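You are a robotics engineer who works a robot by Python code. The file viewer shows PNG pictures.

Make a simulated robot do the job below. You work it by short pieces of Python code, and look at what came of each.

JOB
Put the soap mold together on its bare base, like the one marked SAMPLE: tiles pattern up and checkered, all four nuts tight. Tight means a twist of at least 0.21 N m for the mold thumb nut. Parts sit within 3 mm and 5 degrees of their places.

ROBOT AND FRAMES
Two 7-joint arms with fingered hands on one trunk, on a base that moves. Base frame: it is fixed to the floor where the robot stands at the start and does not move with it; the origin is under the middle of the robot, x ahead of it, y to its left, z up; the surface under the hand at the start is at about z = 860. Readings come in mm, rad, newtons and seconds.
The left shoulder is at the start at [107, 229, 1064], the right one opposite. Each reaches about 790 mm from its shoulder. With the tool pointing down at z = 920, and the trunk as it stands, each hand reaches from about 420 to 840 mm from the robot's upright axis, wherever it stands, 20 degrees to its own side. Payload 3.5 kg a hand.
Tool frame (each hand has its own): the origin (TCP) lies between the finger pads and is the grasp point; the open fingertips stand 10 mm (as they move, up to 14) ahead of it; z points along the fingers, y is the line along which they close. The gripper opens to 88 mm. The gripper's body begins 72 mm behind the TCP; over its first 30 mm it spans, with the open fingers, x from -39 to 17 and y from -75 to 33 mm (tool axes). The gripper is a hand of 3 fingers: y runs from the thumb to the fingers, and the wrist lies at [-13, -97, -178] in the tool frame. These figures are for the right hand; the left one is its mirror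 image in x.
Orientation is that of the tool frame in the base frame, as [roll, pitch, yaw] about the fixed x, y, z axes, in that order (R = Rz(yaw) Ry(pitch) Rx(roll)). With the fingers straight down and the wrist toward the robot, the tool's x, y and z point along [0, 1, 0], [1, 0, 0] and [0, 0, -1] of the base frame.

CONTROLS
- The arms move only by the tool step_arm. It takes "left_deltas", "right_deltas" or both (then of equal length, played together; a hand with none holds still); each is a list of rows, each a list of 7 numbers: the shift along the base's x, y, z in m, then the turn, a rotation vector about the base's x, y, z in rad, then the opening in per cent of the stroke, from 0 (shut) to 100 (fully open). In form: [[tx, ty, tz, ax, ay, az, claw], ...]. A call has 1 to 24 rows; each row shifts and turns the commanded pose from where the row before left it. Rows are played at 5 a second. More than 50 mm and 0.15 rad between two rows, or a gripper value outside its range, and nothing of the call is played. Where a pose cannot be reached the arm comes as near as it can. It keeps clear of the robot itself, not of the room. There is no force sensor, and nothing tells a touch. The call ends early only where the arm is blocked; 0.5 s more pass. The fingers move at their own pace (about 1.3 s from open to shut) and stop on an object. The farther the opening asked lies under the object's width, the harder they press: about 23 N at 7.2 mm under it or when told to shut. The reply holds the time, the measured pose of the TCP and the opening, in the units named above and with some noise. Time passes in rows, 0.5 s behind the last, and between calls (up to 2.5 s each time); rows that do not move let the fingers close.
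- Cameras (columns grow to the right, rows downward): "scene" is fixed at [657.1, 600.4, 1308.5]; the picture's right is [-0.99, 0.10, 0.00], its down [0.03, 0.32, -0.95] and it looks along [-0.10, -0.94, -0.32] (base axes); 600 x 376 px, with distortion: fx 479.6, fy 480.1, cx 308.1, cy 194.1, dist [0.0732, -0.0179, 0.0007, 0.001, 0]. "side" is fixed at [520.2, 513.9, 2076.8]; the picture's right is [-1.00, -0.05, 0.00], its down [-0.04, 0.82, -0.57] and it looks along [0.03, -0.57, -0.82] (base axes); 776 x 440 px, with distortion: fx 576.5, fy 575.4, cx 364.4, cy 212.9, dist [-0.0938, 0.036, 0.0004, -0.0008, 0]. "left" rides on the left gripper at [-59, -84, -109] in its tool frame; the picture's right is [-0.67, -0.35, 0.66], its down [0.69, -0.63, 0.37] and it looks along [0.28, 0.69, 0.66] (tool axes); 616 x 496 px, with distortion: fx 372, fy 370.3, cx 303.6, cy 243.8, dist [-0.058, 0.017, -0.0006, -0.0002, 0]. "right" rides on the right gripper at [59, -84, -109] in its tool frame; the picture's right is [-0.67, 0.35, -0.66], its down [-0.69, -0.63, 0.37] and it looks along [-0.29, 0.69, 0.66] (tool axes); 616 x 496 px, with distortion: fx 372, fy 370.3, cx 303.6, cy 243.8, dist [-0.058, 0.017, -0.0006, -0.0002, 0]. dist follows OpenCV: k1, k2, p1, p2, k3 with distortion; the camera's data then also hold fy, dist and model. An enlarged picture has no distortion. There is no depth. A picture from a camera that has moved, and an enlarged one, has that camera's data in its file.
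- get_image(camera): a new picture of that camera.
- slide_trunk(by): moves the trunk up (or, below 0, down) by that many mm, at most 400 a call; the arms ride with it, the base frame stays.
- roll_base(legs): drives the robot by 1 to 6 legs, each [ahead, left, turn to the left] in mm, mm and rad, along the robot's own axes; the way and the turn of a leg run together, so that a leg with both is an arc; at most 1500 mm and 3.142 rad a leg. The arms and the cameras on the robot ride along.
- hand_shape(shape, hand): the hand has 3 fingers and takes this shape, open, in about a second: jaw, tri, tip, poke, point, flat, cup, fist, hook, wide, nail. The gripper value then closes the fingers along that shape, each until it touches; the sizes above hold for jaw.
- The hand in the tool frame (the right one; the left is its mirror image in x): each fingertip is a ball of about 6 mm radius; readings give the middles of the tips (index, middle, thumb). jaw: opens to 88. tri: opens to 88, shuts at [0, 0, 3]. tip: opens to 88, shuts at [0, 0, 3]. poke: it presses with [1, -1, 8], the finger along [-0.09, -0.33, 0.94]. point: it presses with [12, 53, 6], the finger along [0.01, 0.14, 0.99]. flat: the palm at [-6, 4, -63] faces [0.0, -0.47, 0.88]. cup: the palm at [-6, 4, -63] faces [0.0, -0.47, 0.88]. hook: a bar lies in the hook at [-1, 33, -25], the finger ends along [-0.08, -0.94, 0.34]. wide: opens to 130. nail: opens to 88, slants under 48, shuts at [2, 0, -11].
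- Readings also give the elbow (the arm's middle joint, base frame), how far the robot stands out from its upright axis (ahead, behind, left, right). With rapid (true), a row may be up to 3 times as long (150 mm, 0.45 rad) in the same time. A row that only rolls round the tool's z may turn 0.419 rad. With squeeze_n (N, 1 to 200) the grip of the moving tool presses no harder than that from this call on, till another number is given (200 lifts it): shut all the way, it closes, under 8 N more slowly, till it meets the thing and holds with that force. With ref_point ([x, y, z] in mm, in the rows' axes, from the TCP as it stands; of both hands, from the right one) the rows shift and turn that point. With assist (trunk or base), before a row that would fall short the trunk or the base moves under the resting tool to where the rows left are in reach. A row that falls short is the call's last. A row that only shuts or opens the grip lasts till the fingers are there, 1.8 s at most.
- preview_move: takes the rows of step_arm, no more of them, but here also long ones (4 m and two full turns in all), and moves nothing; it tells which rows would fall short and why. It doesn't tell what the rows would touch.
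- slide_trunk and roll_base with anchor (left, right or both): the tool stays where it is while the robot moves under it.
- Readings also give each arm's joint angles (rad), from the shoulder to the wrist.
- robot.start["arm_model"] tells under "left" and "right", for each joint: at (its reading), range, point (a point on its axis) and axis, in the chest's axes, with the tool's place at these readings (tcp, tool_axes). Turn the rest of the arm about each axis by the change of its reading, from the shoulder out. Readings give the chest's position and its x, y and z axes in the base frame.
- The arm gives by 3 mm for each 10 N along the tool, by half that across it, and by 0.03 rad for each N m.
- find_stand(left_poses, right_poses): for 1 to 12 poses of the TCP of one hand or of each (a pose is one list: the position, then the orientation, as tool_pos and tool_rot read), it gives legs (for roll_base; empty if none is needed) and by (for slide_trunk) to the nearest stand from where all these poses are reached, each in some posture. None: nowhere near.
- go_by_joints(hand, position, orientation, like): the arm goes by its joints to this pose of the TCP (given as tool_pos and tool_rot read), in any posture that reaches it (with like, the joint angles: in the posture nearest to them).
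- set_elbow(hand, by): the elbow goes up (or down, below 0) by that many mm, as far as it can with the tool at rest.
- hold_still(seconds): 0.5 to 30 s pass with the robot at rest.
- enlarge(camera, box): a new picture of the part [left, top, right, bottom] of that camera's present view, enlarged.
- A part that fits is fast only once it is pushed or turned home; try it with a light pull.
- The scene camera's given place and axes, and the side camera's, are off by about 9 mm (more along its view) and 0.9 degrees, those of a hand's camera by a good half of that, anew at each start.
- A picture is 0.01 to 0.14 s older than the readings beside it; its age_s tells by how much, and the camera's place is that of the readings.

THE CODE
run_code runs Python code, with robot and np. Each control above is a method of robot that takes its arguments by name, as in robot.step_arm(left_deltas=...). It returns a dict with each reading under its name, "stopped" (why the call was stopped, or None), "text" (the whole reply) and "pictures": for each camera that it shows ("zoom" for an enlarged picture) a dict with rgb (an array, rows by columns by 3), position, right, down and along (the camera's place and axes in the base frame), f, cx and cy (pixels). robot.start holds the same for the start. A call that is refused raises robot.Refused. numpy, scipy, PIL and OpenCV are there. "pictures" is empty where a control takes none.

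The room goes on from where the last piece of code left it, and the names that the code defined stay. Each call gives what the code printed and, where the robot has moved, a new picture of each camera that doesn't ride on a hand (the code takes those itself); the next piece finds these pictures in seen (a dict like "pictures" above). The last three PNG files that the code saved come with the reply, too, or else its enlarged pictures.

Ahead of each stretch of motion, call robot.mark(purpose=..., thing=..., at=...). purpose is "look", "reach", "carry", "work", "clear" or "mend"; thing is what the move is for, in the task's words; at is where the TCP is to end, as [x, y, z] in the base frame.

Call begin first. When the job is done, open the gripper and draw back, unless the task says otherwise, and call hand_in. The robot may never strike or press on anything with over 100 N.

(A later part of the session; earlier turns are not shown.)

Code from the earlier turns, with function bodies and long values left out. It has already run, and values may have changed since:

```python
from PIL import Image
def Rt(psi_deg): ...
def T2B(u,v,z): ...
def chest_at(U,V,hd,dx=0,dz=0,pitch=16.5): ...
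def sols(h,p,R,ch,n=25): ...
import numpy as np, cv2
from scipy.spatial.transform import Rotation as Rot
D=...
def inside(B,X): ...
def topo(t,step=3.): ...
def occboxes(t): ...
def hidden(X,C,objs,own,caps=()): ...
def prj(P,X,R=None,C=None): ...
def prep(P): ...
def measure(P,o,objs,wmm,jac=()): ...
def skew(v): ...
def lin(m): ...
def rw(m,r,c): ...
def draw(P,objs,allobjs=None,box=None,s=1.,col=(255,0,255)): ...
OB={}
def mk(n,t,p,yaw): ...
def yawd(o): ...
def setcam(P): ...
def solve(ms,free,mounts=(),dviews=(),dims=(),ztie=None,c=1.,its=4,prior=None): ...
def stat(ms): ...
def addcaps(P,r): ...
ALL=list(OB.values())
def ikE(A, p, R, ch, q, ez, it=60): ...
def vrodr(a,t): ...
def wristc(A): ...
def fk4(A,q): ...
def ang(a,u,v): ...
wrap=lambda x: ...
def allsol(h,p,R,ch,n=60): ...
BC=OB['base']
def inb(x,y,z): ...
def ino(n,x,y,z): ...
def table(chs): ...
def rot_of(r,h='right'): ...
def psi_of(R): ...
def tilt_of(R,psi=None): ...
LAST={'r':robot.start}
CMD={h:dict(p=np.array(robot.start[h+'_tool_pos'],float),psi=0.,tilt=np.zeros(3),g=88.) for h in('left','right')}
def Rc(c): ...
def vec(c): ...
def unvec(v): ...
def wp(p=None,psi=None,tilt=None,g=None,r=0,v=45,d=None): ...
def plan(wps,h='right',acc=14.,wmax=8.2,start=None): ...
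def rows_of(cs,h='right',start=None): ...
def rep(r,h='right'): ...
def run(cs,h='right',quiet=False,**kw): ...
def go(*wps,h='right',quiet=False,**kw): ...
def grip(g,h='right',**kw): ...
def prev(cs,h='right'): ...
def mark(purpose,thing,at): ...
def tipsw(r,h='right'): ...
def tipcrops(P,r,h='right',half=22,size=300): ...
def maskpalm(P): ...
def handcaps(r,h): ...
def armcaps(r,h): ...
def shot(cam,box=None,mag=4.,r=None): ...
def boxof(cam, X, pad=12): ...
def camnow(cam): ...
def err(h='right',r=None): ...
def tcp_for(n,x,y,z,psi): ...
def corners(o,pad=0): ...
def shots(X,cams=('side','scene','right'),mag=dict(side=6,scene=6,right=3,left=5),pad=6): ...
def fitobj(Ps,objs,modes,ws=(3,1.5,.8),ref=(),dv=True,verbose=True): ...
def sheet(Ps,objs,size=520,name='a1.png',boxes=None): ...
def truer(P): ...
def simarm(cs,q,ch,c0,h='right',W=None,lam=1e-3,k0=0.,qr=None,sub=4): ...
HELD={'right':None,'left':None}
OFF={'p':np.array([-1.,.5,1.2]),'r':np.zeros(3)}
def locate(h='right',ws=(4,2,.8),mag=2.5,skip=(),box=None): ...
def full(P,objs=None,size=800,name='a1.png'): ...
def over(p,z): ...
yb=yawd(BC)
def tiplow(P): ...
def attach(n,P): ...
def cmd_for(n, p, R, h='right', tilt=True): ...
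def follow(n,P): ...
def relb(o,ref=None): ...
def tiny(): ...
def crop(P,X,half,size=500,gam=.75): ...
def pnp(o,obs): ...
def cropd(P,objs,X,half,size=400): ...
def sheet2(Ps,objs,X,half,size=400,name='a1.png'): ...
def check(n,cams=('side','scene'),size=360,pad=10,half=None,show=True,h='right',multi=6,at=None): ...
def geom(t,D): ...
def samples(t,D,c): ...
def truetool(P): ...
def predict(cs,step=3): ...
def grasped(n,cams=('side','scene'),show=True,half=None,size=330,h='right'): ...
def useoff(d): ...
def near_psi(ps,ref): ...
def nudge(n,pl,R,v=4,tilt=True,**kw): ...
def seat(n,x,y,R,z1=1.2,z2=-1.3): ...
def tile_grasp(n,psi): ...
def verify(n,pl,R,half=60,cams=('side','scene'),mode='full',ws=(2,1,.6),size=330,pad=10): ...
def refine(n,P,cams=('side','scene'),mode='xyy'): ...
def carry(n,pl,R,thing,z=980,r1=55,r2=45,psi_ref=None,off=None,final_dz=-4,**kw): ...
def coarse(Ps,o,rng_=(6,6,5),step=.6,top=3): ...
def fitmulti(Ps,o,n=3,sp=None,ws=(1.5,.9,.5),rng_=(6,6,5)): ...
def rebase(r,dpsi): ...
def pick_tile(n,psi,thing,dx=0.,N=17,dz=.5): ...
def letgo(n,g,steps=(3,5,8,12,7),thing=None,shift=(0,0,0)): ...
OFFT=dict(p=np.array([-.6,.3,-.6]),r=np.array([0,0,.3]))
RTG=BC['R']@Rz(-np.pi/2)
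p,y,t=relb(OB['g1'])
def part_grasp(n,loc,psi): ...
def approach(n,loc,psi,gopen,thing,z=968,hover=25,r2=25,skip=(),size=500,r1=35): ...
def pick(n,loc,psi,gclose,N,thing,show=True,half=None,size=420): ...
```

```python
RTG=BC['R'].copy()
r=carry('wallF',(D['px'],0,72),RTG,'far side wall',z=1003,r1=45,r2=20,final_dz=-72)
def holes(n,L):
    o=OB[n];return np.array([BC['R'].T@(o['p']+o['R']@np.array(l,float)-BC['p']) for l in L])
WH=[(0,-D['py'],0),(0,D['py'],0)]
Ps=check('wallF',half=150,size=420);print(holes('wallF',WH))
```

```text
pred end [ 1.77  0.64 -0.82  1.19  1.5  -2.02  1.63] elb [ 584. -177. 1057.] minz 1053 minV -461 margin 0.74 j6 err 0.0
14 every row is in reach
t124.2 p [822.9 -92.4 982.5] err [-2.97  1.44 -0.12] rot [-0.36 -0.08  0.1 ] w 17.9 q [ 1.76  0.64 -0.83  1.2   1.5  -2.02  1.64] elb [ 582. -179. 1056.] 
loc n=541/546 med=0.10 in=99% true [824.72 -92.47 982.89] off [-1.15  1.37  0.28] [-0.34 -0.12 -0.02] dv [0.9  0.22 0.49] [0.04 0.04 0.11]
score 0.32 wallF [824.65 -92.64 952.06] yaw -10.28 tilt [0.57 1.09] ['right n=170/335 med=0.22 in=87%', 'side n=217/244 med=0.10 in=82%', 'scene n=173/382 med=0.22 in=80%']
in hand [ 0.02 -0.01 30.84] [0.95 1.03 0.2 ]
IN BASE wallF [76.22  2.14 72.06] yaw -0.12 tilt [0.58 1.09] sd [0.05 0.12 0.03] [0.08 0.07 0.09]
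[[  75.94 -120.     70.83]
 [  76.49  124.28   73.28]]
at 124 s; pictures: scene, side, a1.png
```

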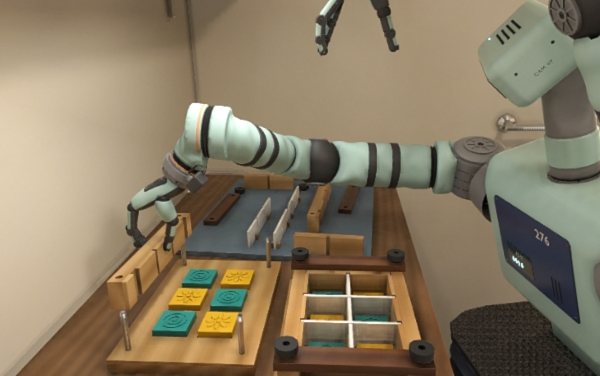

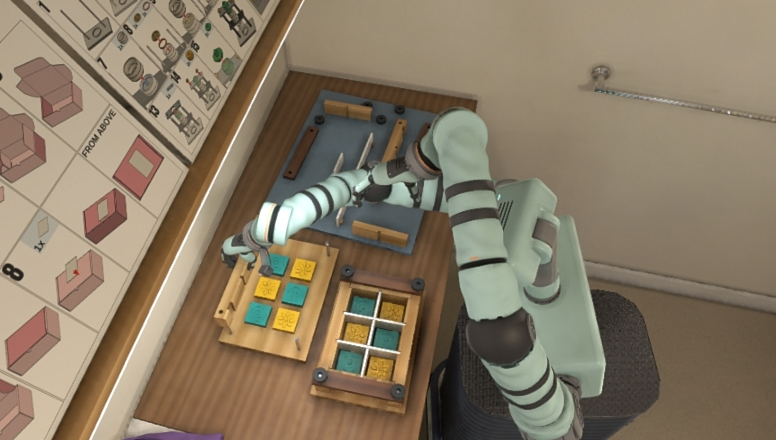

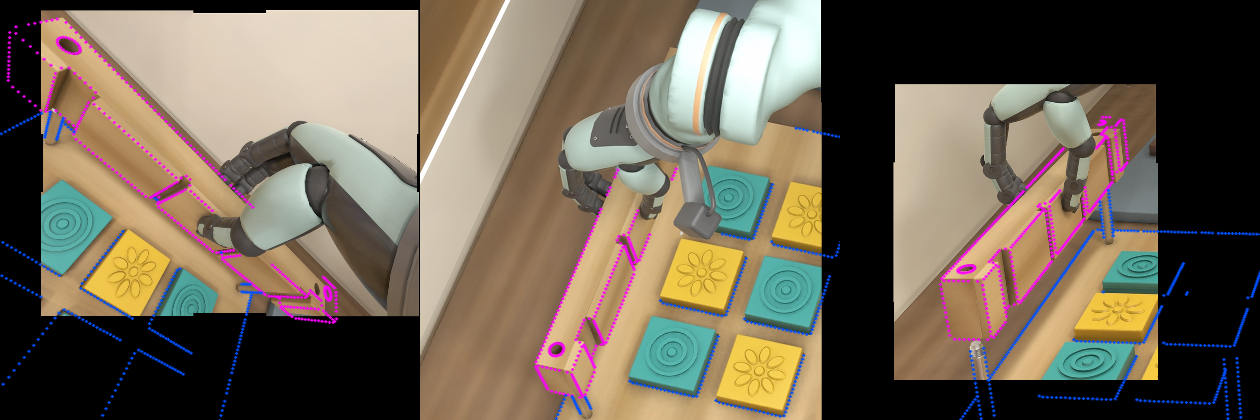

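```python
def score(ms): return sum((np.exp(-(lin(m)[0]/m['sc']/.25)**2)).sum() for m in ms)/sum(m['tot'] for m in ms)
def fitwide(Ps,o,rots,piv=(0,0,26),good=.62,rng_=(4,4,4)):
    p0,R0=o['p'].copy(),o['R'].copy();c=p0+R0@np.array(piv,float);res_=[]
    for rv in rots:
        R=R0@Rot.from_rotvec(np.radians(rv)).as_matrix();o['R']=R;o['p']=c-R@np.array(piv,float)
        o['p']=o['p']+coarse(Ps,o,rng_,.8,1)[0]
        ms=fitobj(Ps,[o],['full'],ws=(3,2,1,.5),verbose=False);res_.append((score(ms),o['p'].copy(),o['R'].copy(),rv))
        if res_[-1][0]>good: break
    print([(r_[3],round(r_[0],2)) for r_ in res_]);b=max(res_,key=lambda x:x[0]);o['p'],o['R'],o['score']=b[1],b[2],b[0]
    return fitobj(Ps,[o],['full'],ws=(.5,))
o=OB['wallF'];print(r['right_fingertips'])
ms=fitwide(Ps,o,[(0,0,0),(-2,0,0),(2,0,0),(0,4,0),(0,-4,0),(-2,4,0),(-2,-4,0),(2,4,0),(2,-4,0)]);attach('wallF',Ps[0]);print(relb(o),holes('wallF',WH))
def ends(Ps,o,pts,half=32,size=300,objs=None):
    Image.fromarray(np.vstack([np.hstack([cropd(P,objs or [o,BC],X,half,size) for P in Ps]) for X in pts])).save('a1.png')
ends(Ps,o,[inb(D['px'],122,80),inb(D['px'],-122,80)],40,330)
```

```text
[[6.8, 14.6, 3.4], [-8.6, 15.2, 3.2], [1.1, -17.5, 1.6]]
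[((0, 0, 0), np.float64(0.57)), ((-2, 0, 0), np.float64(0.2)), ((2, 0, 0), np.float64(0.69))]
wallF [826.31 -91.83 947.51] yaw -9.45 tilt [3.02 1.16] ['right n=328/342 med=0.08 in=97%', 'side n=239/242 med=0.09 in=97%', 'scene n=348/377 med=0.13 in=85%']
in hand [ 1.15  1.48 35.37] [3.39 1.13 1.01]
(array([77.71,  3.23, 67.51]), np.float64(0.7109545275452991), array([3.01, 1.2 ])) [[  79.1  -118.73   61.08]
 [  76.33  125.2    73.95]]
at 124 s; pictures: a1.png
```

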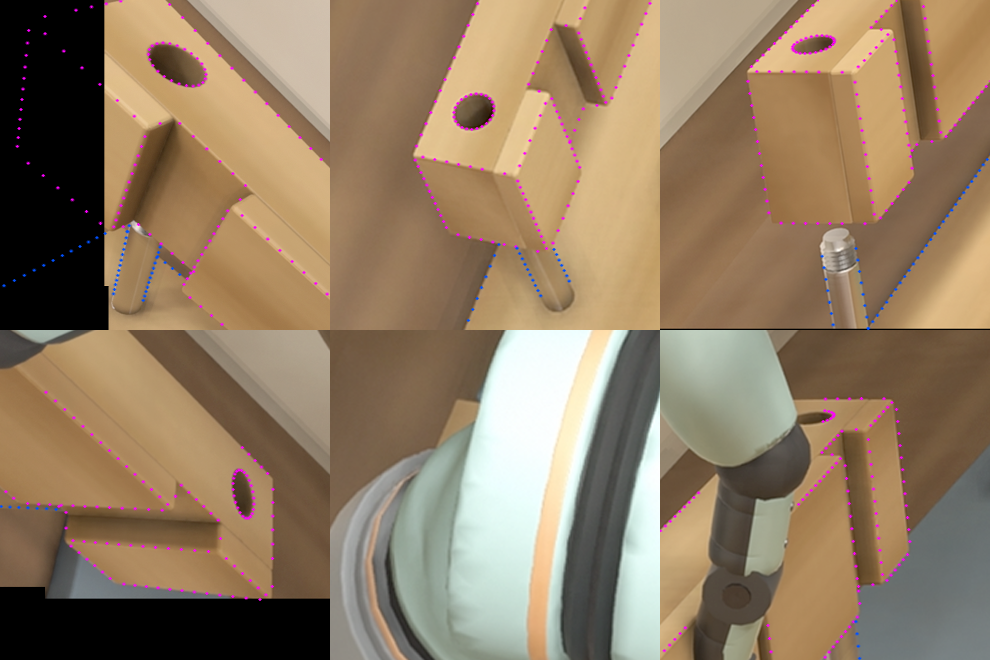

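```python
def check(n,cams=('side','scene'),size=360,pad=10,half=None,show=True,h='right',at=None,rots=None,piv=None,multi=None,good=.6):
    o=OB[n];r=LAST['r']
    if HELD[h]==n: R=rot_of(r,h);o['p']=np.array(r[h+'_tool_pos'])+R@o['hand'][0];o['R']=R@o['hand'][1]
    P=locate(h,skip=[n])
    if HELD[h]==n: follow(n,P)
    Ps=[P]+shots(corners(o,pad),cams);rt=truer(P)
    for Q in Ps: addcaps(Q,rt)
    p0,R0=o['p'].copy(),o['R'].copy();fitmulti(Ps,o)
    if o['score']<good and not o['t'].endswith('tile'):
        b=(o['score'],o['p'].copy(),o['R'].copy());o['p'],o['R']=p0,R0
        fitwide(Ps,o,rots or [(0,0,0),(2,0,0),(-2,0,0),(4,0,0),(-4,0,0),(0,4,0),(0,-4,0),(7,0,0),(-7,0,0)],piv=R0.T@(P['tp']-p0),good=good,rng_=(4,4,6))
        if o['score']<b[0]: o['score'],o['p'],o['R']=b
    if HELD[h]==n: attach(n,P)
    p,y,t=relb(o);print('IN BASE',n,p,'yaw %.2f'%y,'tilt',t)
    c=corners(o)
    if show: sheet2(Ps,[o,BC],c.mean(0) if at is None else at,half or np.linalg.norm(c[0]-c[-1])*.6,size)
    else: tiny()
    return Ps
r=nudge('wallF',(D['px'],0,64.5),RTG,v=8)
Ps=check('wallF',show=False);print(holes('wallF',WH),r['right_fingertips'])
```

```text
nudge [ 0.88 -1.53 -3.05] -0.66 [-3.18 -0.61 -0.03]
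t125.3 p [825.1 -94.9 979.8] err [-1.65  0.47  0.24] rot [-0.19  0.06  0.24] w 17.9 q [ 1.77  0.63 -0.85  1.19  1.48 -2.04  1.65] elb [ 583. -173. 1058.] 
loc n=521/525 med=0.09 in=97% true [826.07 -94.84 979.51] off [-0.67  0.53 -0.06] [0.08 0.04 0.12] dv [ 0.68  1.44 -0.  ] [-0.12  0.02  0.04]
score 0.71 wallF [827.91 -95.97 944.16] yaw -10.01 tilt [0.3  0.24] ['right n=332/342 med=0.06 in=98%', 'side n=236/236 med=0.08 in=97%', 'scene n=340/362 med=0.13 in=85%']
in hand [ 1.09  1.45 35.37] [3.31 1.15 1.02]
IN BASE wallF [80.02 -0.56 64.16] yaw 0.16 tilt [0.3  0.24]
[[  80.34 -122.71   63.51]
 [  79.69  121.58   64.81]] [[6.8, 14.6, 3.4], [-8.6, 15.2, 3.2], [1.1, -17.5, 1.6]]
at 125 s; pictures: scene, side
```

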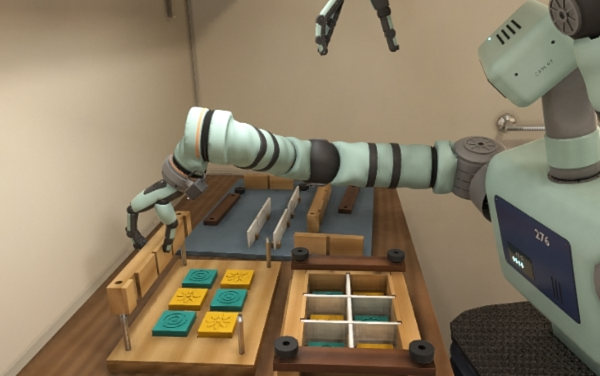

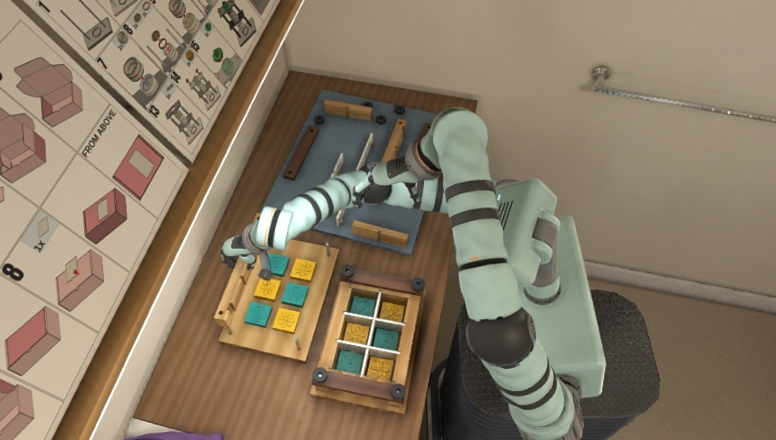

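```python
def insert(n,x,y,R,z1,z2,v=4,tilt=True):
    a,ps_,tl_=cmd_for(n,inb(x,y,z1),R);ps_=near_psi(ps_,CMD['right']['psi']);print('corr',a-CMD['right']['p'],'%.2f'%(ps_-CMD['right']['psi']),np.degrees(tl_-CMD['right']['tilt']))
    c1=dict(CMD['right'],p=a,psi=ps_,tilt=tl_)
    return run([c1]+plan([wp(a+[0,0,z2-z1],v=v)],start=c1))
r=insert('wallF',D['px'],0,RTG,62.5,52,v=3)
Ps=check('wallF',show=False);print(holes('wallF',WH))
```

```text
corr [-0.45  0.85 -1.67] -0.15 [-0.34 -0.18 -0.01]
t126.6 p [826.  -93.8 973.4] err [-0.3   0.72  6.01] rot [-0.13 -0.62  0.5 ] w 19.0 q [ 1.76  0.63 -0.86  1.2   1.45 -2.02  1.65] elb [ 586. -172. 1048.] 
loc n=486/504 med=0.09 in=97% true [825.43 -93.47 974.17] off [-0.87  1.06  6.78] [-0.07 -0.44  0.26] dv [-0.54  0.64  0.82] [-0.17 -0.   -0.03]
score 0.20 wallF [830.52 -94.73 942.01] yaw -10.26 tilt [-0.37 -1.05] ['right n=116/345 med=0.11 in=91%', 'side n=130/237 med=0.28 in=62%', 'scene n=104/335 med=0.24 in=79%']
[((0, 0, 0), np.float64(0.2)), ((2, 0, 0), np.float64(0.18)), ((-2, 0, 0), np.float64(0.19)), ((4, 0, 0), np.float64(0.26)), ((-4, 0, 0), np.float64(0.14)), ((0, 4, 0), np.float64(0.19)), ((0, -4, 0), np.float64(0.2)), ((7, 0, 0), np.float64(0.2)), ((-7, 0, 0), np.float64(0.13))]
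wallF [830.5  -93.75 938.53] yaw -11.25 tilt [ 3.23 -1.6 ] ['right n=159/343 med=0.12 in=90%', 'side n=120/236 med=0.35 in=56%', 'scene n=225/367 med=0.23 in=81%']
in hand [ 2.78  3.99 35.67] [ 6.58  0.07 -0.24]
IN BASE wallF [82.18  2.08 58.53] yaw -1.09 tilt [ 3.2  -1.66]
[[  80.06 -119.86   51.65]
 [  84.3   124.01   65.41]]
at 127 s; pictures: scene, side
```

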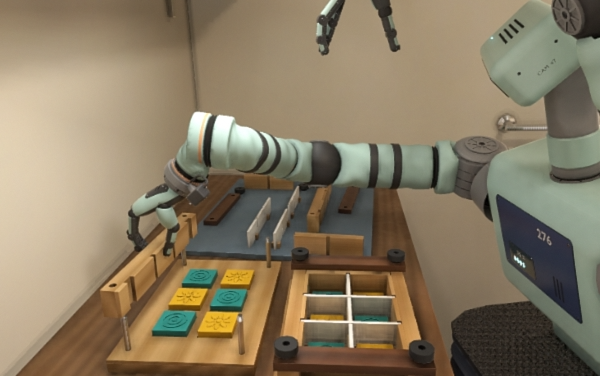

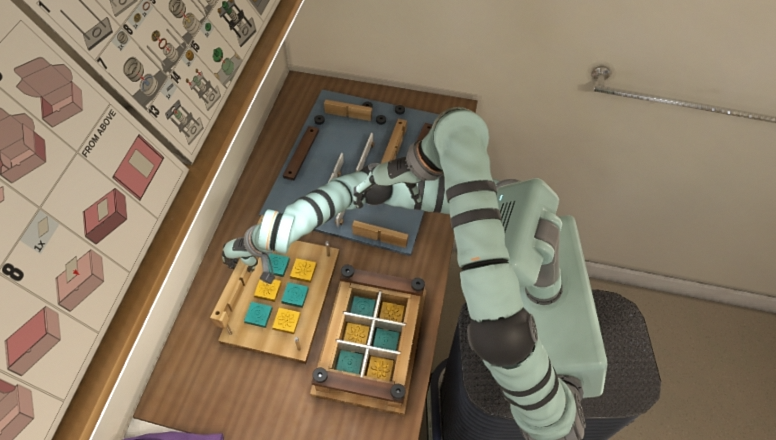

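```python
print(r['right_fingertips'])
cr=[crop(P,inb(D['px'],122,68),45,400) for P in Ps]+[crop(P,inb(D['px'],-122,68),45,400) for P in (Ps[0],Ps[2])]+[crop(Ps[2],inb(D['px'],0,85),45,400)]
Image.fromarray(np.vstack([np.hstack([c[0] for c in cr[:3]]),np.hstack([c[0] for c in cr[3:]])])).save('a1.png')
```

```text
[[5.6, 15.0, 3.4], [-9.0, 15.0, 2.2], [2.6, -16.5, 1.8]]
at 127 s; pictures: a1.png
```

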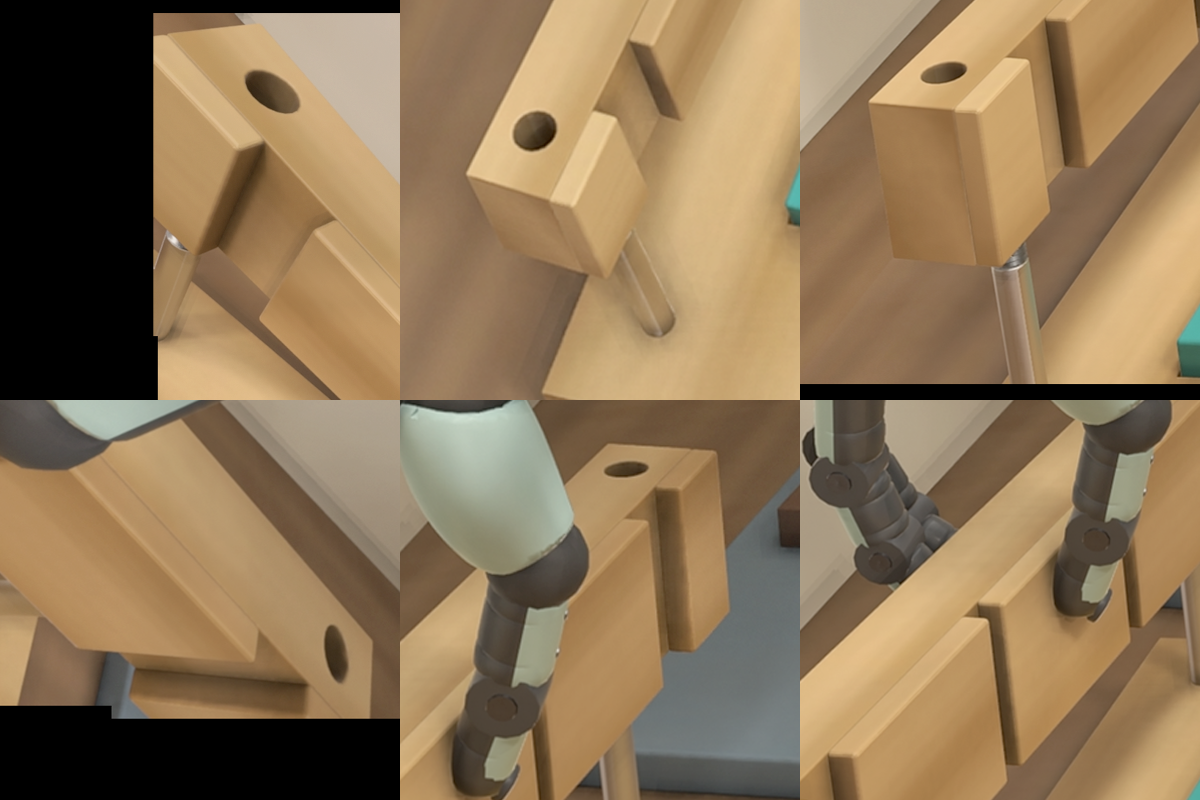

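```python
py=D['py']
obs=[(Ps[0],(0,py,40),cr[0][1]((272,91))),(Ps[1],(0,py,40),cr[1][1]((135,130))),(Ps[2],(0,py,40),cr[2][1]((143,72))),(Ps[0],(0,-py,40),cr[3][1]((336,253))),(Ps[2],(0,-py,40),cr[4][1]((226,68))),
(Ps[2],(10,136,40),cr[2][1]((69,102))),(Ps[2],(10,136,0),cr[2][1]((94,257))),(Ps[1],(10,136,40),cr[1][1]((67,174)))]
print(pnp(o,obs),relb(o));ms=fitobj(Ps,[o],['full'],ws=(1.5,1,.5));print(score(ms));attach('wallF',Ps[0]);print(relb(o),holes('wallF',WH))
Pb_=shots(corners(BC,0),('side','scene'));Bt=dict(BC);Bt['p']=BC['p'].copy();ALL[0]=Bt;ms=fitobj(Pb_,[Bt],['xyy'],ws=(2,.8));ALL[0]=BC
Image.fromarray(np.hstack([cropd(P,[o,BC],inb(D['px'],0,60),150,600) for P in Pb_])).save('a1.png')
```

```text
0.36841205734249266 (array([79.35,  0.11, 60.4 ]), np.float64(-4.108822484204246), array([ 0.02, -0.49]))
wallF [827.78 -95.19 940.46] yaw -14.36 tilt [ 0.04 -1.05] ['right n=338/339 med=0.12 in=97%', 'side n=237/238 med=0.09 in=99%', 'scene n=346/355 med=0.09 in=88%']
0.7011056374151214
in hand [ 0.74  1.65 33.79] [ 3.32  0.72 -3.34]
(array([79.75,  0.18, 60.46]), np.float64(-4.19817059479664), array([-0.03, -1.05])) [[  70.81 -121.64   60.37]
 [  88.69  122.     60.55]]
base [749.27 -81.34 880.  ] yaw -10.17 tilt [0. 0.] ['side n=630/646 med=0.10 in=95%', 'scene n=737/740 med=0.06 in=94%']
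at 127 s; pictures: a1.png
```

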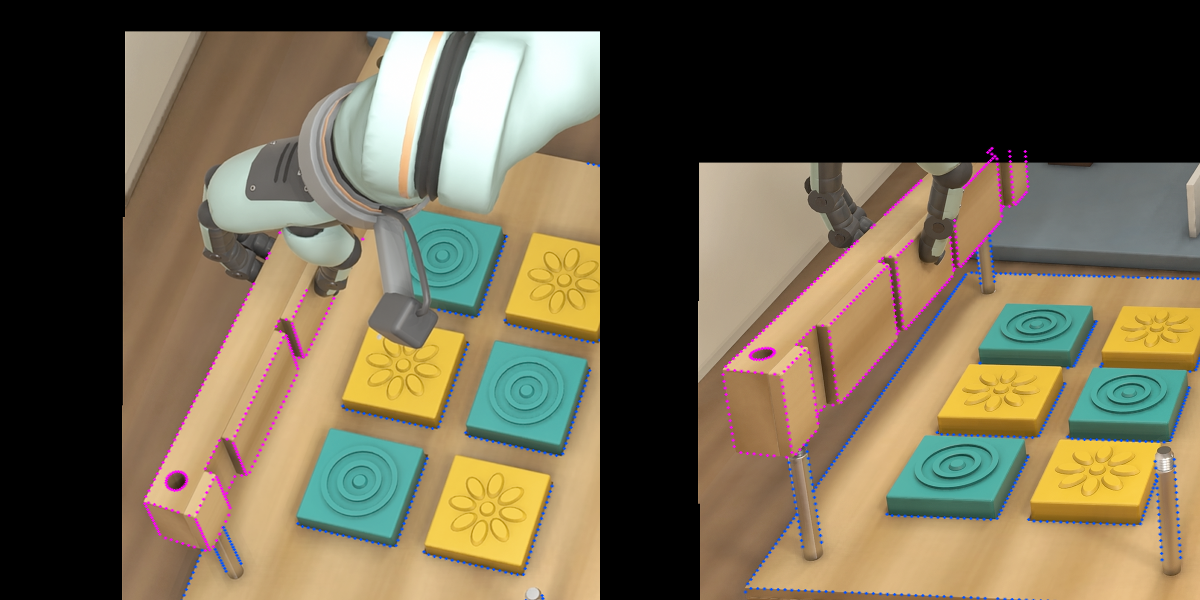

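```python
mark('mend','far side wall',Ps[0]['tp']+[0,0,3])
z0=CMD['right']['p']
r=run([dict(CMD['right'],p=z0+[0,0,s]) for s in (4,8,10.5)])
Ps=check('wallF',show=False);print(holes('wallF',WH),r['right_fingertips'])
```

```text
t127.7 p [825.8 -94.8 977.9] err [-0.5  -0.28  0.01] rot [-0.23 -0.2   0.37] w 18.7 q [ 1.77  0.63 -0.85  1.2   1.47 -2.04  1.65] elb [ 583. -172. 1057.] 
loc n=527/531 med=0.09 in=97% true [825.97 -93.92 978.22] off [-0.33  0.6   0.33] [-0.15 -0.14  0.28] dv [ 1.53 -0.31  0.57] [-0.2   0.01  0.07]
score 0.66 wallF [827.61 -96.03 943.3 ] yaw -14.11 tilt [-0.51 -0.13] ['right n=334/338 med=0.08 in=97%', 'side n=238/242 med=0.09 in=97%', 'scene n=334/355 med=0.19 in=82%']
in hand [ 0.37  1.17 35.  ] [ 2.93  1.37 -3.08]
IN BASE wallF [79.74 -0.68 63.3 ] yaw -3.95 tilt [-0.52 -0.1 ]
[[  71.32 -122.53   64.39]
 [  88.15  121.17   62.22]] [[5.6, 15.0, 3.4], [-9.0, 15.0, 2.2], [0.9, -17.4, 2.1]]
at 128 s; pictures: scene, side
```

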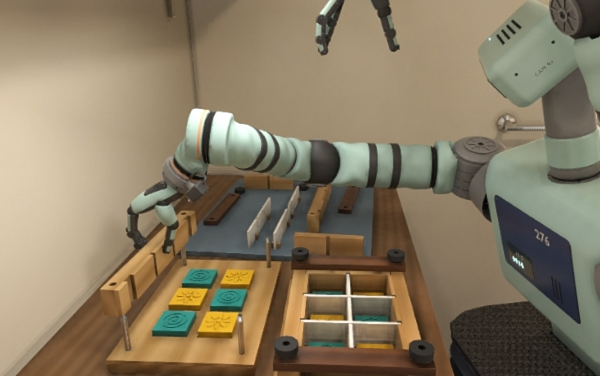

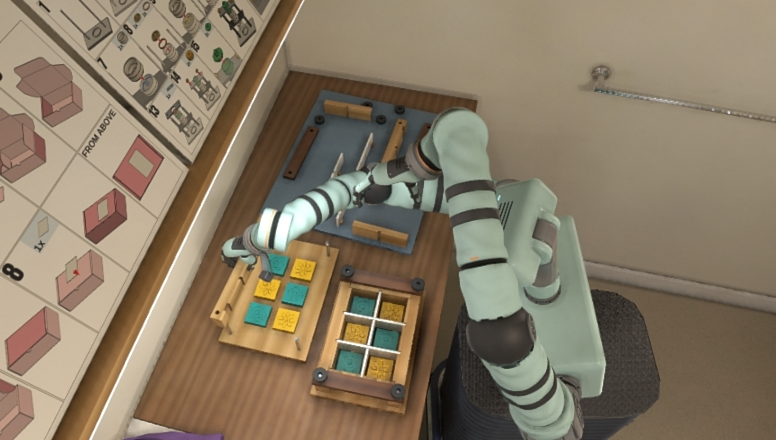

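```python
a,ps_,tl_=cmd_for('wallF',inb(D['px'],0,62.8),RTG);c0=CMD['right'];c1=dict(c0,p=a,psi=ps_,tilt=tl_)
r=run([unvec(vec(c0)+(vec(c1)-vec(c0))*t)|{'g':c0['g']} for t in (.2,.55,.85,1.)])
Ps=check('wallF',show=False);print(holes('wallF',WH),r['right_fingertips'])
```

```text
t128.8 p [825.5 -93.7 977.8] err [-0.64  0.56  0.4 ] rot [-0.16 -0.14  0.02] w 18.7 q [ 1.75  0.65 -0.84  1.22  1.46 -2.    1.58] elb [ 584. -179. 1052.] 
loc n=499/503 med=0.09 in=95% true [825.82 -93.31 977.57] off [-0.32  0.95  0.16] [-0.08 -0.06 -0.02] dv [0.37 0.54 0.84] [-0.04 -0.05  0.05]
score 0.74 wallF [827.38 -95.31 942.57] yaw -9.18 tilt [-0.11  0.34] ['right n=330/339 med=0.06 in=98%', 'side n=236/238 med=0.05 in=100%', 'scene n=335/346 med=0.07 in=88%']
in hand [ 0.    1.07 35.07] [ 2.79  1.59 -1.79]
IN BASE wallF [79.38 -0.   62.57] yaw 0.99 tilt [-0.12  0.34]
[[  81.49 -122.13   62.81]
 [  77.27  122.12   62.33]] [[5.6, 15.0, 3.4], [-9.0, 15.0, 2.2], [1.0, -18.4, 2.5]]
at 129 s; pictures: scene, side
```

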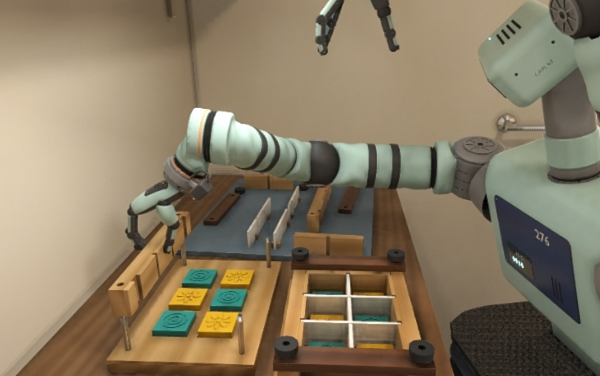

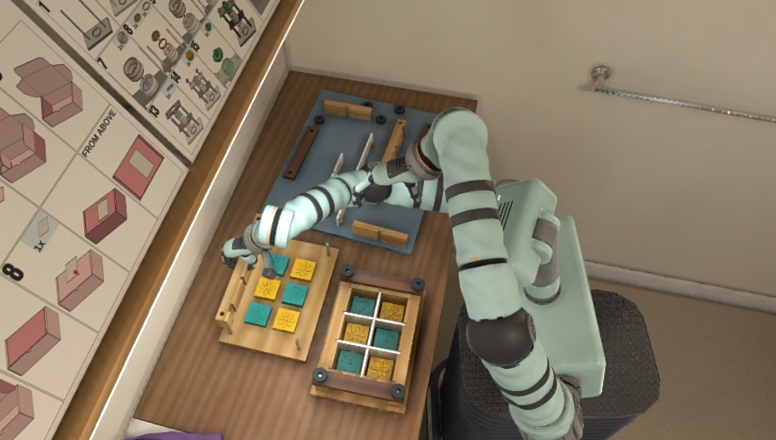

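```python
def still(s):
    r=robot.hold_still(seconds=s);LAST['r']=r;rep(r);return r
Ps=check('wallF',show=False);print(holes('wallF',WH))
r=still(3)
Ps=check('wallF',show=False);print(holes('wallF',WH))
```

```text
loc n=502/503 med=0.08 in=94% true [825.82 -93.31 977.57] off [-0.32  0.95  0.17] [-0.08 -0.06 -0.01] dv [0.37 0.54 0.84] [-0.04 -0.05  0.05]
score 0.76 wallF [827.38 -95.29 942.57] yaw -9.17 tilt [-0.11  0.35] ['right n=330/339 med=0.06 in=98%', 'side n=237/238 med=0.05 in=100%', 'scene n=331/347 med=0.07 in=89%']
in hand [ 0.01  1.06 35.08] [ 2.79  1.59 -1.78]
IN BASE wallF [79.37  0.01 62.57] yaw 1.00 tilt [-0.11  0.34]
[[  81.5  -122.12   62.79]
 [  77.25  122.14   62.34]]
t131.8 p [825.5 -93.8 977.8] err [-0.64  0.46  0.4 ] rot [-0.16 -0.14  0.02] w 18.4 q [ 1.75  0.65 -0.84  1.22  1.46 -2.    1.58] elb [ 585. -183. 1050.] 
loc n=503/508 med=0.09 in=94% true [825.79 -93.38 977.58] off [-0.36  0.88  0.17] [-0.08 -0.11 -0.04] dv [0.18 0.5  0.89] [-0.01 -0.02  0.08]
score 0.75 wallF [827.23 -96.19 942.49] yaw -8.26 tilt [-0.5   0.81] ['right n=327/336 med=0.08 in=97%', 'side n=237/237 med=0.05 in=99%', 'scene n=335/347 med=0.09 in=90%']
in hand [-0.81  1.03 35.21] [ 2.4   2.08 -0.83]
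IN BASE wallF [79.39 -0.9  62.49] yaw 1.91 tilt [-0.53  0.79]
[[  83.46 -122.97   63.56]
 [  75.31  121.18   61.42]]
at 132 s; pictures: scene, side
```

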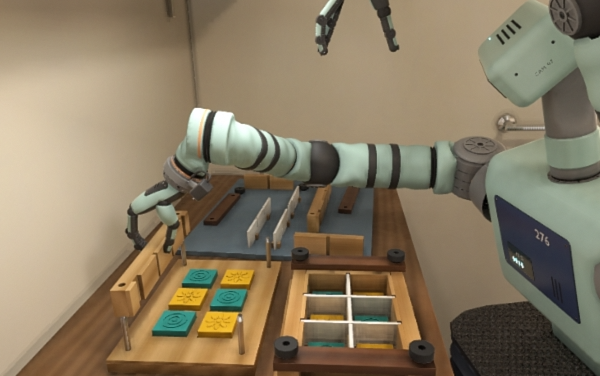

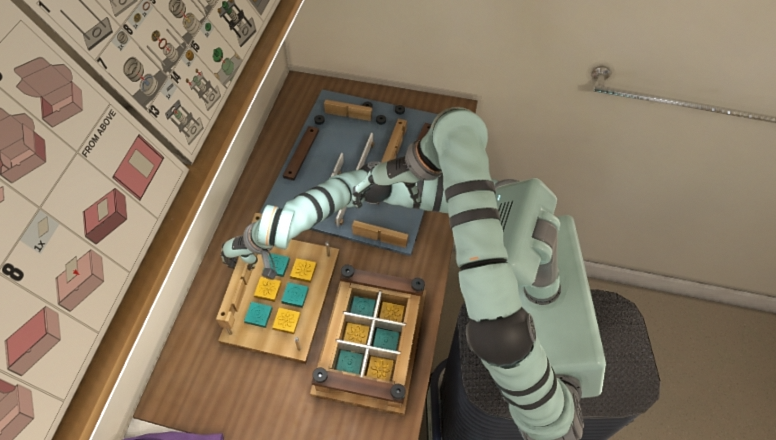

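```python
def steps_to(n,pl,R,ts=(.35,.8,1.)):
    a,ps_,tl_=cmd_for(n,inb(*pl),R);c0=CMD['right'];c1=dict(c0,p=a,psi=near_psi(ps_,c0['psi']),tilt=tl_)
    print('step',a-c0['p'],'%.2f'%(c1['psi']-c0['psi']),np.degrees(tl_-c0['tilt']))
    return run([unvec(vec(c0)+(vec(c1)-vec(c0))*t)|{'g':c0['g']} for t in ts])
r=steps_to('wallF',(D['px'],0,61.8),RTG)
Ps=check('wallF',show=False);print(holes('wallF',WH))
```

```text
step [-0.11  0.68 -0.7 ] -1.92 [ 0.32 -0.78 -0.01]
t133.3 p [825.5 -93.6 976.5] err [-0.54 -0.02 -0.21] rot [-0.21  0.11  0.23] w 18.4 q [ 1.75  0.64 -0.84  1.23  1.45 -2.01  1.62] elb [ 585. -180. 1053.] 
loc n=510/514 med=0.09 in=95% true [825.61 -92.38 976.95] off [-0.42  1.2   0.25] [-0.04  0.11  0.08] dv [0.58 0.18 0.01] [-0.05  0.03  0.05]
score 0.74 wallF [827.32 -95.03 941.91] yaw -9.95 tilt [0.01 0.24] ['right n=325/336 med=0.08 in=99%', 'side n=235/237 med=0.05 in=98%', 'scene n=328/353 med=0.08 in=89%']
in hand [-0.86  0.98 35.16] [ 2.42  2.1  -0.73]
IN BASE wallF [79.27  0.26 61.91] yaw 0.22 tilt [0.01 0.24]
[[  79.73 -121.89   61.88]
 [  78.8   122.41   61.94]]
at 133 s; pictures: scene, side
```

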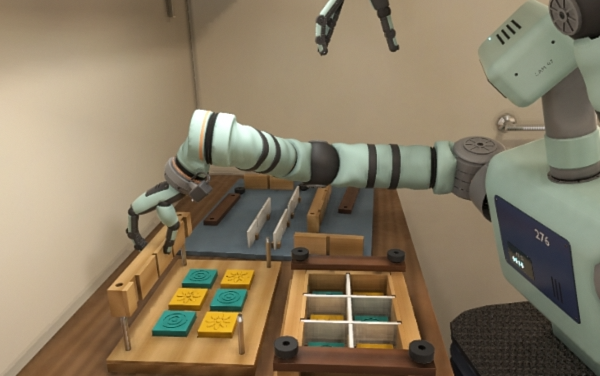

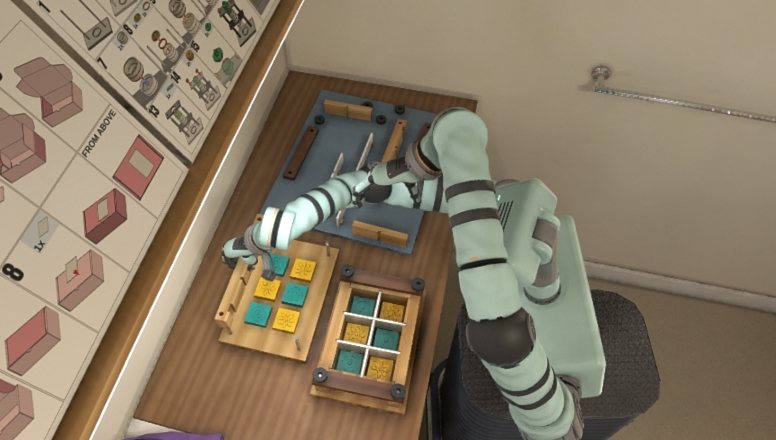

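```python
mark('carry','far side wall',inb(D['px'],0,35))
a,ps_,tl_=cmd_for('wallF',inb(D['px'],0,61.3),RTG);c1=dict(CMD['right'],p=a,psi=ps_,tilt=tl_)
r=run([c1,dict(c1,p=a+[0,0,-1.5]),dict(c1,p=a+[0,0,-3.5])])
Ps=check('wallF',show=False);print(holes('wallF',WH))
```

```text
t134.2 p [826.  -92.9 973.9] err [-0.16  0.95  1.31] rot [-0.15  0.34  0.45] w 18.4 q [ 1.74  0.64 -0.84  1.23  1.45 -2.    1.62] elb [ 582. -179. 1050.] 
loc n=500/503 med=0.08 in=95% true [826.05 -92.62 972.86] off [-0.11  1.23  0.28] [-0.01  0.33  0.26] dv [-0.14 -0.78  0.78] [-0.11 -0.05  0.04]
score 0.73 wallF [827.73 -95.35 937.84] yaw -9.95 tilt [-0.16  0.22] ['right n=330/336 med=0.09 in=98%', 'side n=234/236 med=0.05 in=100%', 'scene n=331/350 med=0.10 in=90%']
in hand [-0.93  0.96 35.14] [ 2.27  2.09 -0.69]
IN BASE wallF [79.73  0.02 57.84] yaw 0.22 tilt [-0.16  0.22]
[[  80.2  -122.13   58.18]
 [  79.27  122.16   57.5 ]]
at 134 s; pictures: scene, side
```

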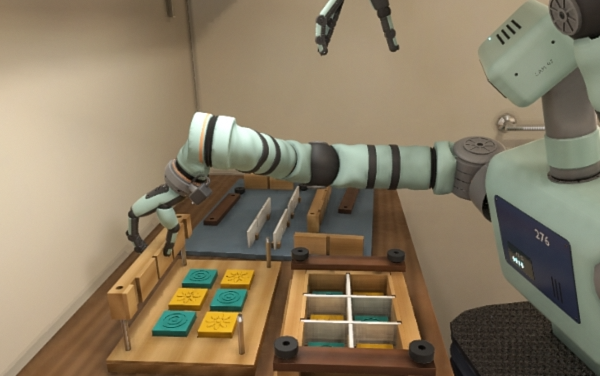

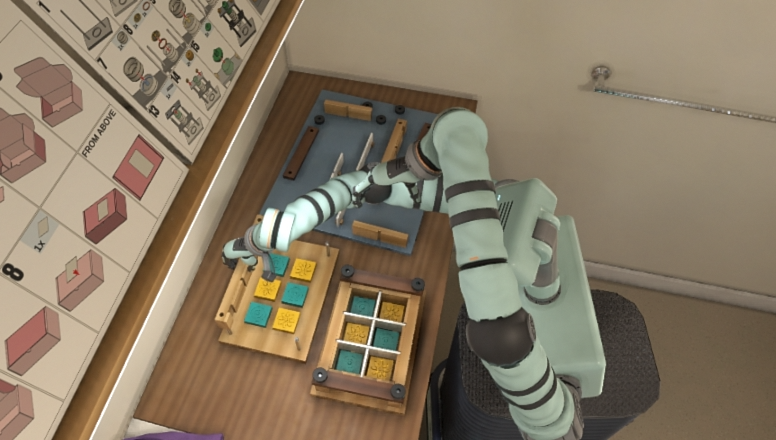

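```python
def down(dz,v,tol=3.,h='right'):
    e0=OFF['p'][2];r=go(wp(d=[0,0,-dz],v=v),h=h);e=r[h+'_tool_pos'][2]-CMD[h]['p'][2]
    assert e-e0<tol,'held up by %.1f'%(e-e0)
    return r
r=down(9,4);r=down(45,10)
Ps=check('wallF',show=False);print(holes('wallF',WH))
```

```text
t135.1 p [824.5 -93.8 964.2] err [-1.66  0.05  0.61] rot [-0.    0.2   0.28] w 18.4 q [ 1.72  0.65 -0.85  1.25  1.43 -1.99  1.63] elb [ 585. -183. 1044.] 
t136.4 p [825.  -92.4 928.1] err [-1.16  1.45  9.51] rot [-0.07 -0.19  0.3 ] w 19.2 q [ 1.66  0.64 -0.87  1.27  1.35 -1.92  1.62] elb [ 584. -188. 1022.] 
Traceback (most recent call last):
  File "code82", line 6, in <module>
    r=down(9,4);r=down(45,10)
                  ~~~~^^^^^^^
  File "code82", line 4, in down
    assert e-e0<tol,'held up by %.1f'%(e-e0)
           ^^^^^^^^
AssertionError: held up by 9.2
at 136 s; pictures: scene, side
```

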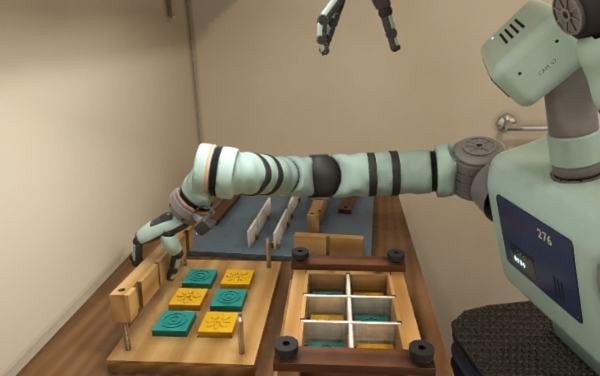

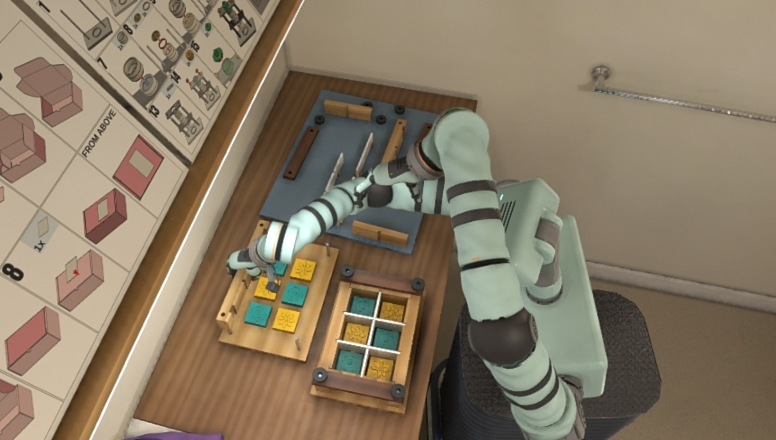

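```python
print(r['right_fingertips'])
HELD['right']='wallF';P=locate(skip=['wallF']);o['p']=inb(D['px'],0,45);o['R']=RTG.copy()
Ps=[P]+shots(corners(o,15),('side','scene'));rt=truer(P)
for Q in Ps: addcaps(Q,rt)
ms=fitwide(Ps,o,[(0,0,0),(2,0,0),(-2,0,0),(0,4,0),(0,-4,0),(4,0,0),(-4,0,0)],rng_=(3,3,9));attach('wallF',P);print(relb(o),holes('wallF',WH))
Image.fromarray(np.hstack([cropd(P,[o,BC],inb(D['px'],0,60),140,500) for P in Ps])).save('a1.png')
```

```text
[[4.1, 15.1, 3.0], [-9.0, 15.0, 2.2], [-0.6, -16.7, 2.3]]
loc n=508/567 med=0.09 in=92% true [825.16 -92.07 928.66] off [-1.    1.79 10.07] [-0.01 -0.13  0.23] dv [-0.12  0.92  0.26] [-0.16  0.01  0.05]
[((0, 0, 0), np.float64(0.25)), ((2, 0, 0), np.float64(0.66))]
wallF [827.5  -94.94 923.73] yaw -9.97 tilt [ 4.09 -0.66] ['right n=232/251 med=0.10 in=96%', 'side n=271/276 med=0.08 in=98%', 'scene n=261/287 med=0.06 in=85%']
in hand [-2.25  2.57  5.13] [ 6.43  1.64 -0.76]
(array([79.44,  0.38, 43.73]), np.float64(0.19054413261907294), array([ 4.09, -0.65])) [[  79.94 -121.46   35.03]
 [  78.93  122.21   52.43]]
at 136 s; pictures: a1.png
```

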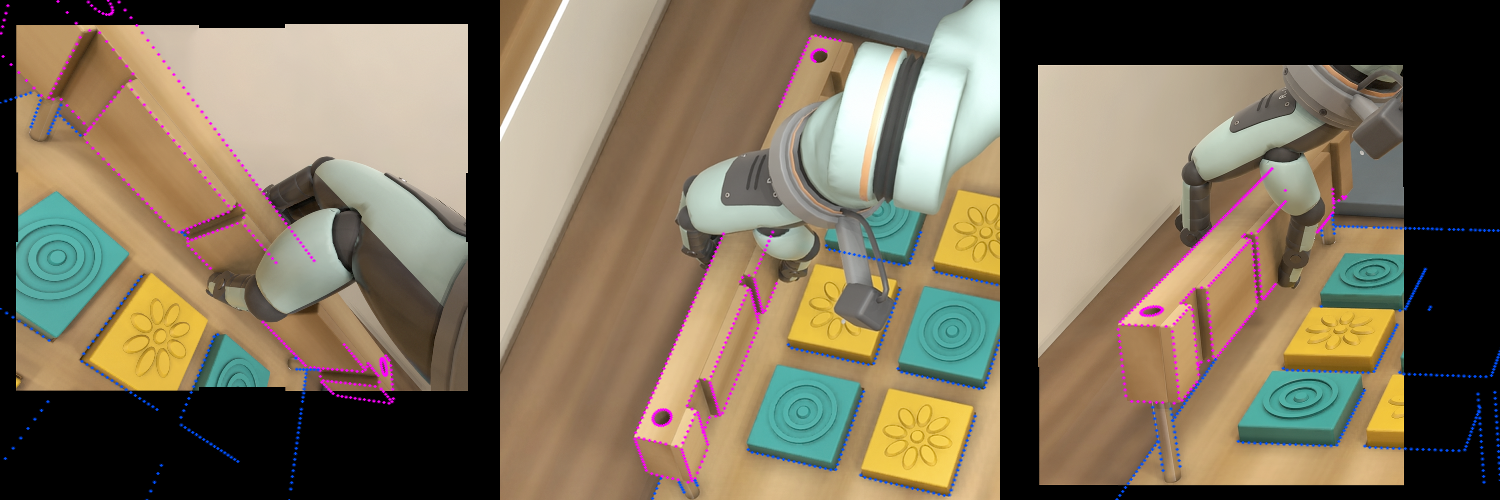

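```python
mark('mend','far side wall',inb(D['px']-3,0,75))
z0=CMD['right']['p']
r=run([dict(CMD['right'],p=z0+[0,0,s]) for s in (5,9.5)],quiet=True)
r=grip(38,quiet=True);HELD['right']=None
OFF['p']=np.array([-.5,1.2,.3]);OFF['r']=np.array([0,.1,.2])
g=inb(D['px']-3,0,43.7+29)+Rt(yb)@np.array([1.,.5,0])
r=go(wp(g-OFF['p'],yb-.2,np.zeros(3),v=12))
Ps=check('wallF',show=False);print(holes('wallF',WH))
```

```text
t139.7 p [824.8 -95.1 953.2] err [-0.99  0.01  0.8 ] rot [ 0.02 -0.21  0.24] w 37.8 q [ 1.7   0.65 -0.83  1.25  1.44 -1.96  1.64] elb [ 584. -189. 1037.] 
loc n=481/483 med=0.09 in=98% true [824.82 -94.32 953.59] off [-0.96  0.8   1.19] [ 0.1  -0.26  0.18] dv [-0.52  0.41  0.49] [-0.09  0.    0.11]
score 0.70 wallF [827.56 -95.01 923.66] yaw -9.93 tilt [ 4.16 -0.48] ['right n=297/310 med=0.11 in=95%', 'side n=253/253 med=0.04 in=96%', 'scene n=326/349 med=0.07 in=87%']
IN BASE wallF [79.5   0.32 43.66] yaw 0.23 tilt [ 4.16 -0.47]
[[  80.07 -121.5    34.8 ]
 [  78.93  122.15   52.51]]
at 140 s; pictures: scene, side
```

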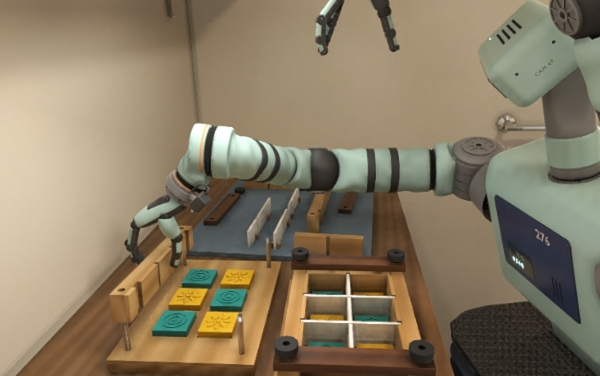

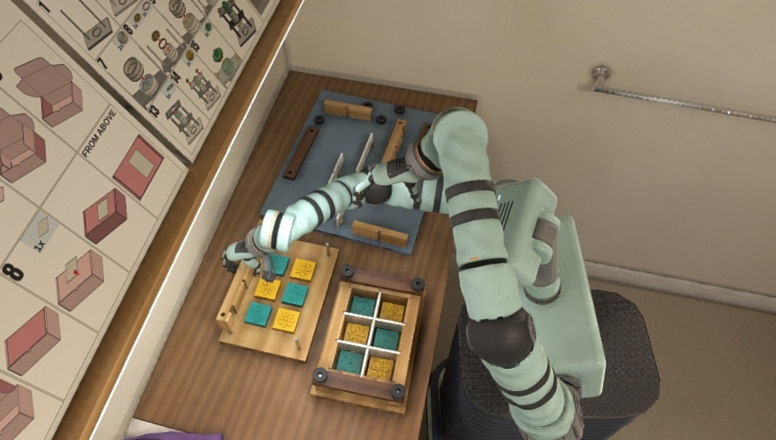

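```python
r=run([dict(CMD['right'],p=CMD['right']['p']+BC['R']@[2.0,0,0],g=32)],quiet=True)
r=grip(13,squeeze_n=16);print(r['right_fingertips'])
Ps=grasped('wallF',show=False);print(relb(o),holes('wallF',WH))
```

```text
t141.8 p [827.6 -94.  952.2] err [-0.16  1.47 -0.2 ] rot [-0.09 -0.19  0.24] w 12.1 q [ 1.7   0.65 -0.83  1.24  1.43 -1.96  1.63] elb [ 584. -182. 1037.] 
[[4.6, 12.0, 2.6], [-8.9, 11.9, 3.5], [0.0, -12.5, 3.0]]
loc n=440/457 med=0.08 in=98% true [826.99 -94.23 953.12] off [-0.77  1.23  0.72] [-0.01 -0.27  0.17] dv [-0.55  0.52  0.47] [-0.1   0.04  0.02]
score 0.12 wallF [826.06 -90.71 923.35] yaw -9.65 tilt [ 3.86 -0.78] ['right n=79/331 med=0.15 in=82%', 'side n=105/256 med=0.29 in=62%', 'scene n=92/397 med=0.30 in=72%']
in hand [ 3.28 -1.68 29.76] [ 3.83 -0.5   0.56]
(array([77.26,  4.29, 43.35]), np.float64(0.5184319514738208), array([ 3.87, -0.75])) [[  78.48 -117.57   35.13]
 [  76.05  126.15   51.58]]
at 142 s; pictures: scene, side
```

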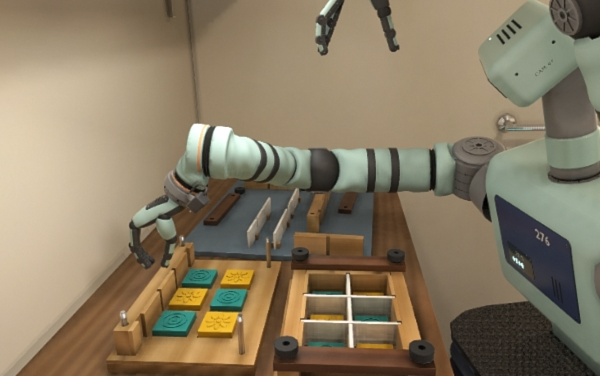

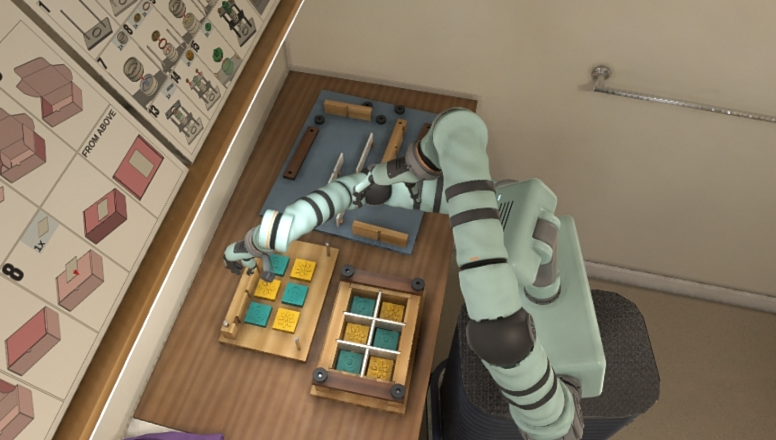

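```python
HELD['right']=None
o['p']=inb(D['px'],0,0.3);o['R']=RTG.copy()
def survey(names,size=560,cams=('side','scene')):
    Pb_=shots(corners(BC,6),cams)
    for n in ['base']+list(names):
        o=OB[n];ms=fitobj(Pb_,[o],['xyy' if n=='base' else 'full'],ws=(2,1,.6),verbose=False)
        if n=='base': print('base',o['p'],'%.2f'%yawd(o),'%.2f'%score(ms))
        else: p,y,t=relb(o);print('%-6s'%n,p,'%7.2f'%y,t,'%.2f'%score(ms))
    Image.fromarray(np.hstack([cropd(P,[OB[n] for n in names[::-1]],inb(0,0,25),165,size) for P in Pb_])).save('a1.png');return Pb_
TILES=['g1','g2','g3','y1','y2','y3']
Pb_=survey(TILES+['wallF'])
```

```text
base [749.24 -81.3  880.  ] -10.17 0.76
g1     [32.88 66.57 -4.59]  -90.35 [0.23 0.28] 0.67
g2     [-33.32  -0.41  -4.53]    0.15 [0.03 0.25] 0.67
g3     [ 33.52 -65.85  -4.52]    0.31 [ 0.5  -0.09] 0.61
y1     [32.7   0.04 -4.59]    0.38 [-0.14  0.15] 0.66
y2     [-33.35 -66.5   -4.53]   90.08 [0.22 0.11] 0.75
y3     [-33.63  66.04  -4.57]   -0.02 [-0.18  0.11] 0.76
wallF  [79.93 -0.51  0.27]    0.15 [-0.04 -0.13] 0.65
at 142 s; pictures: a1.png
```

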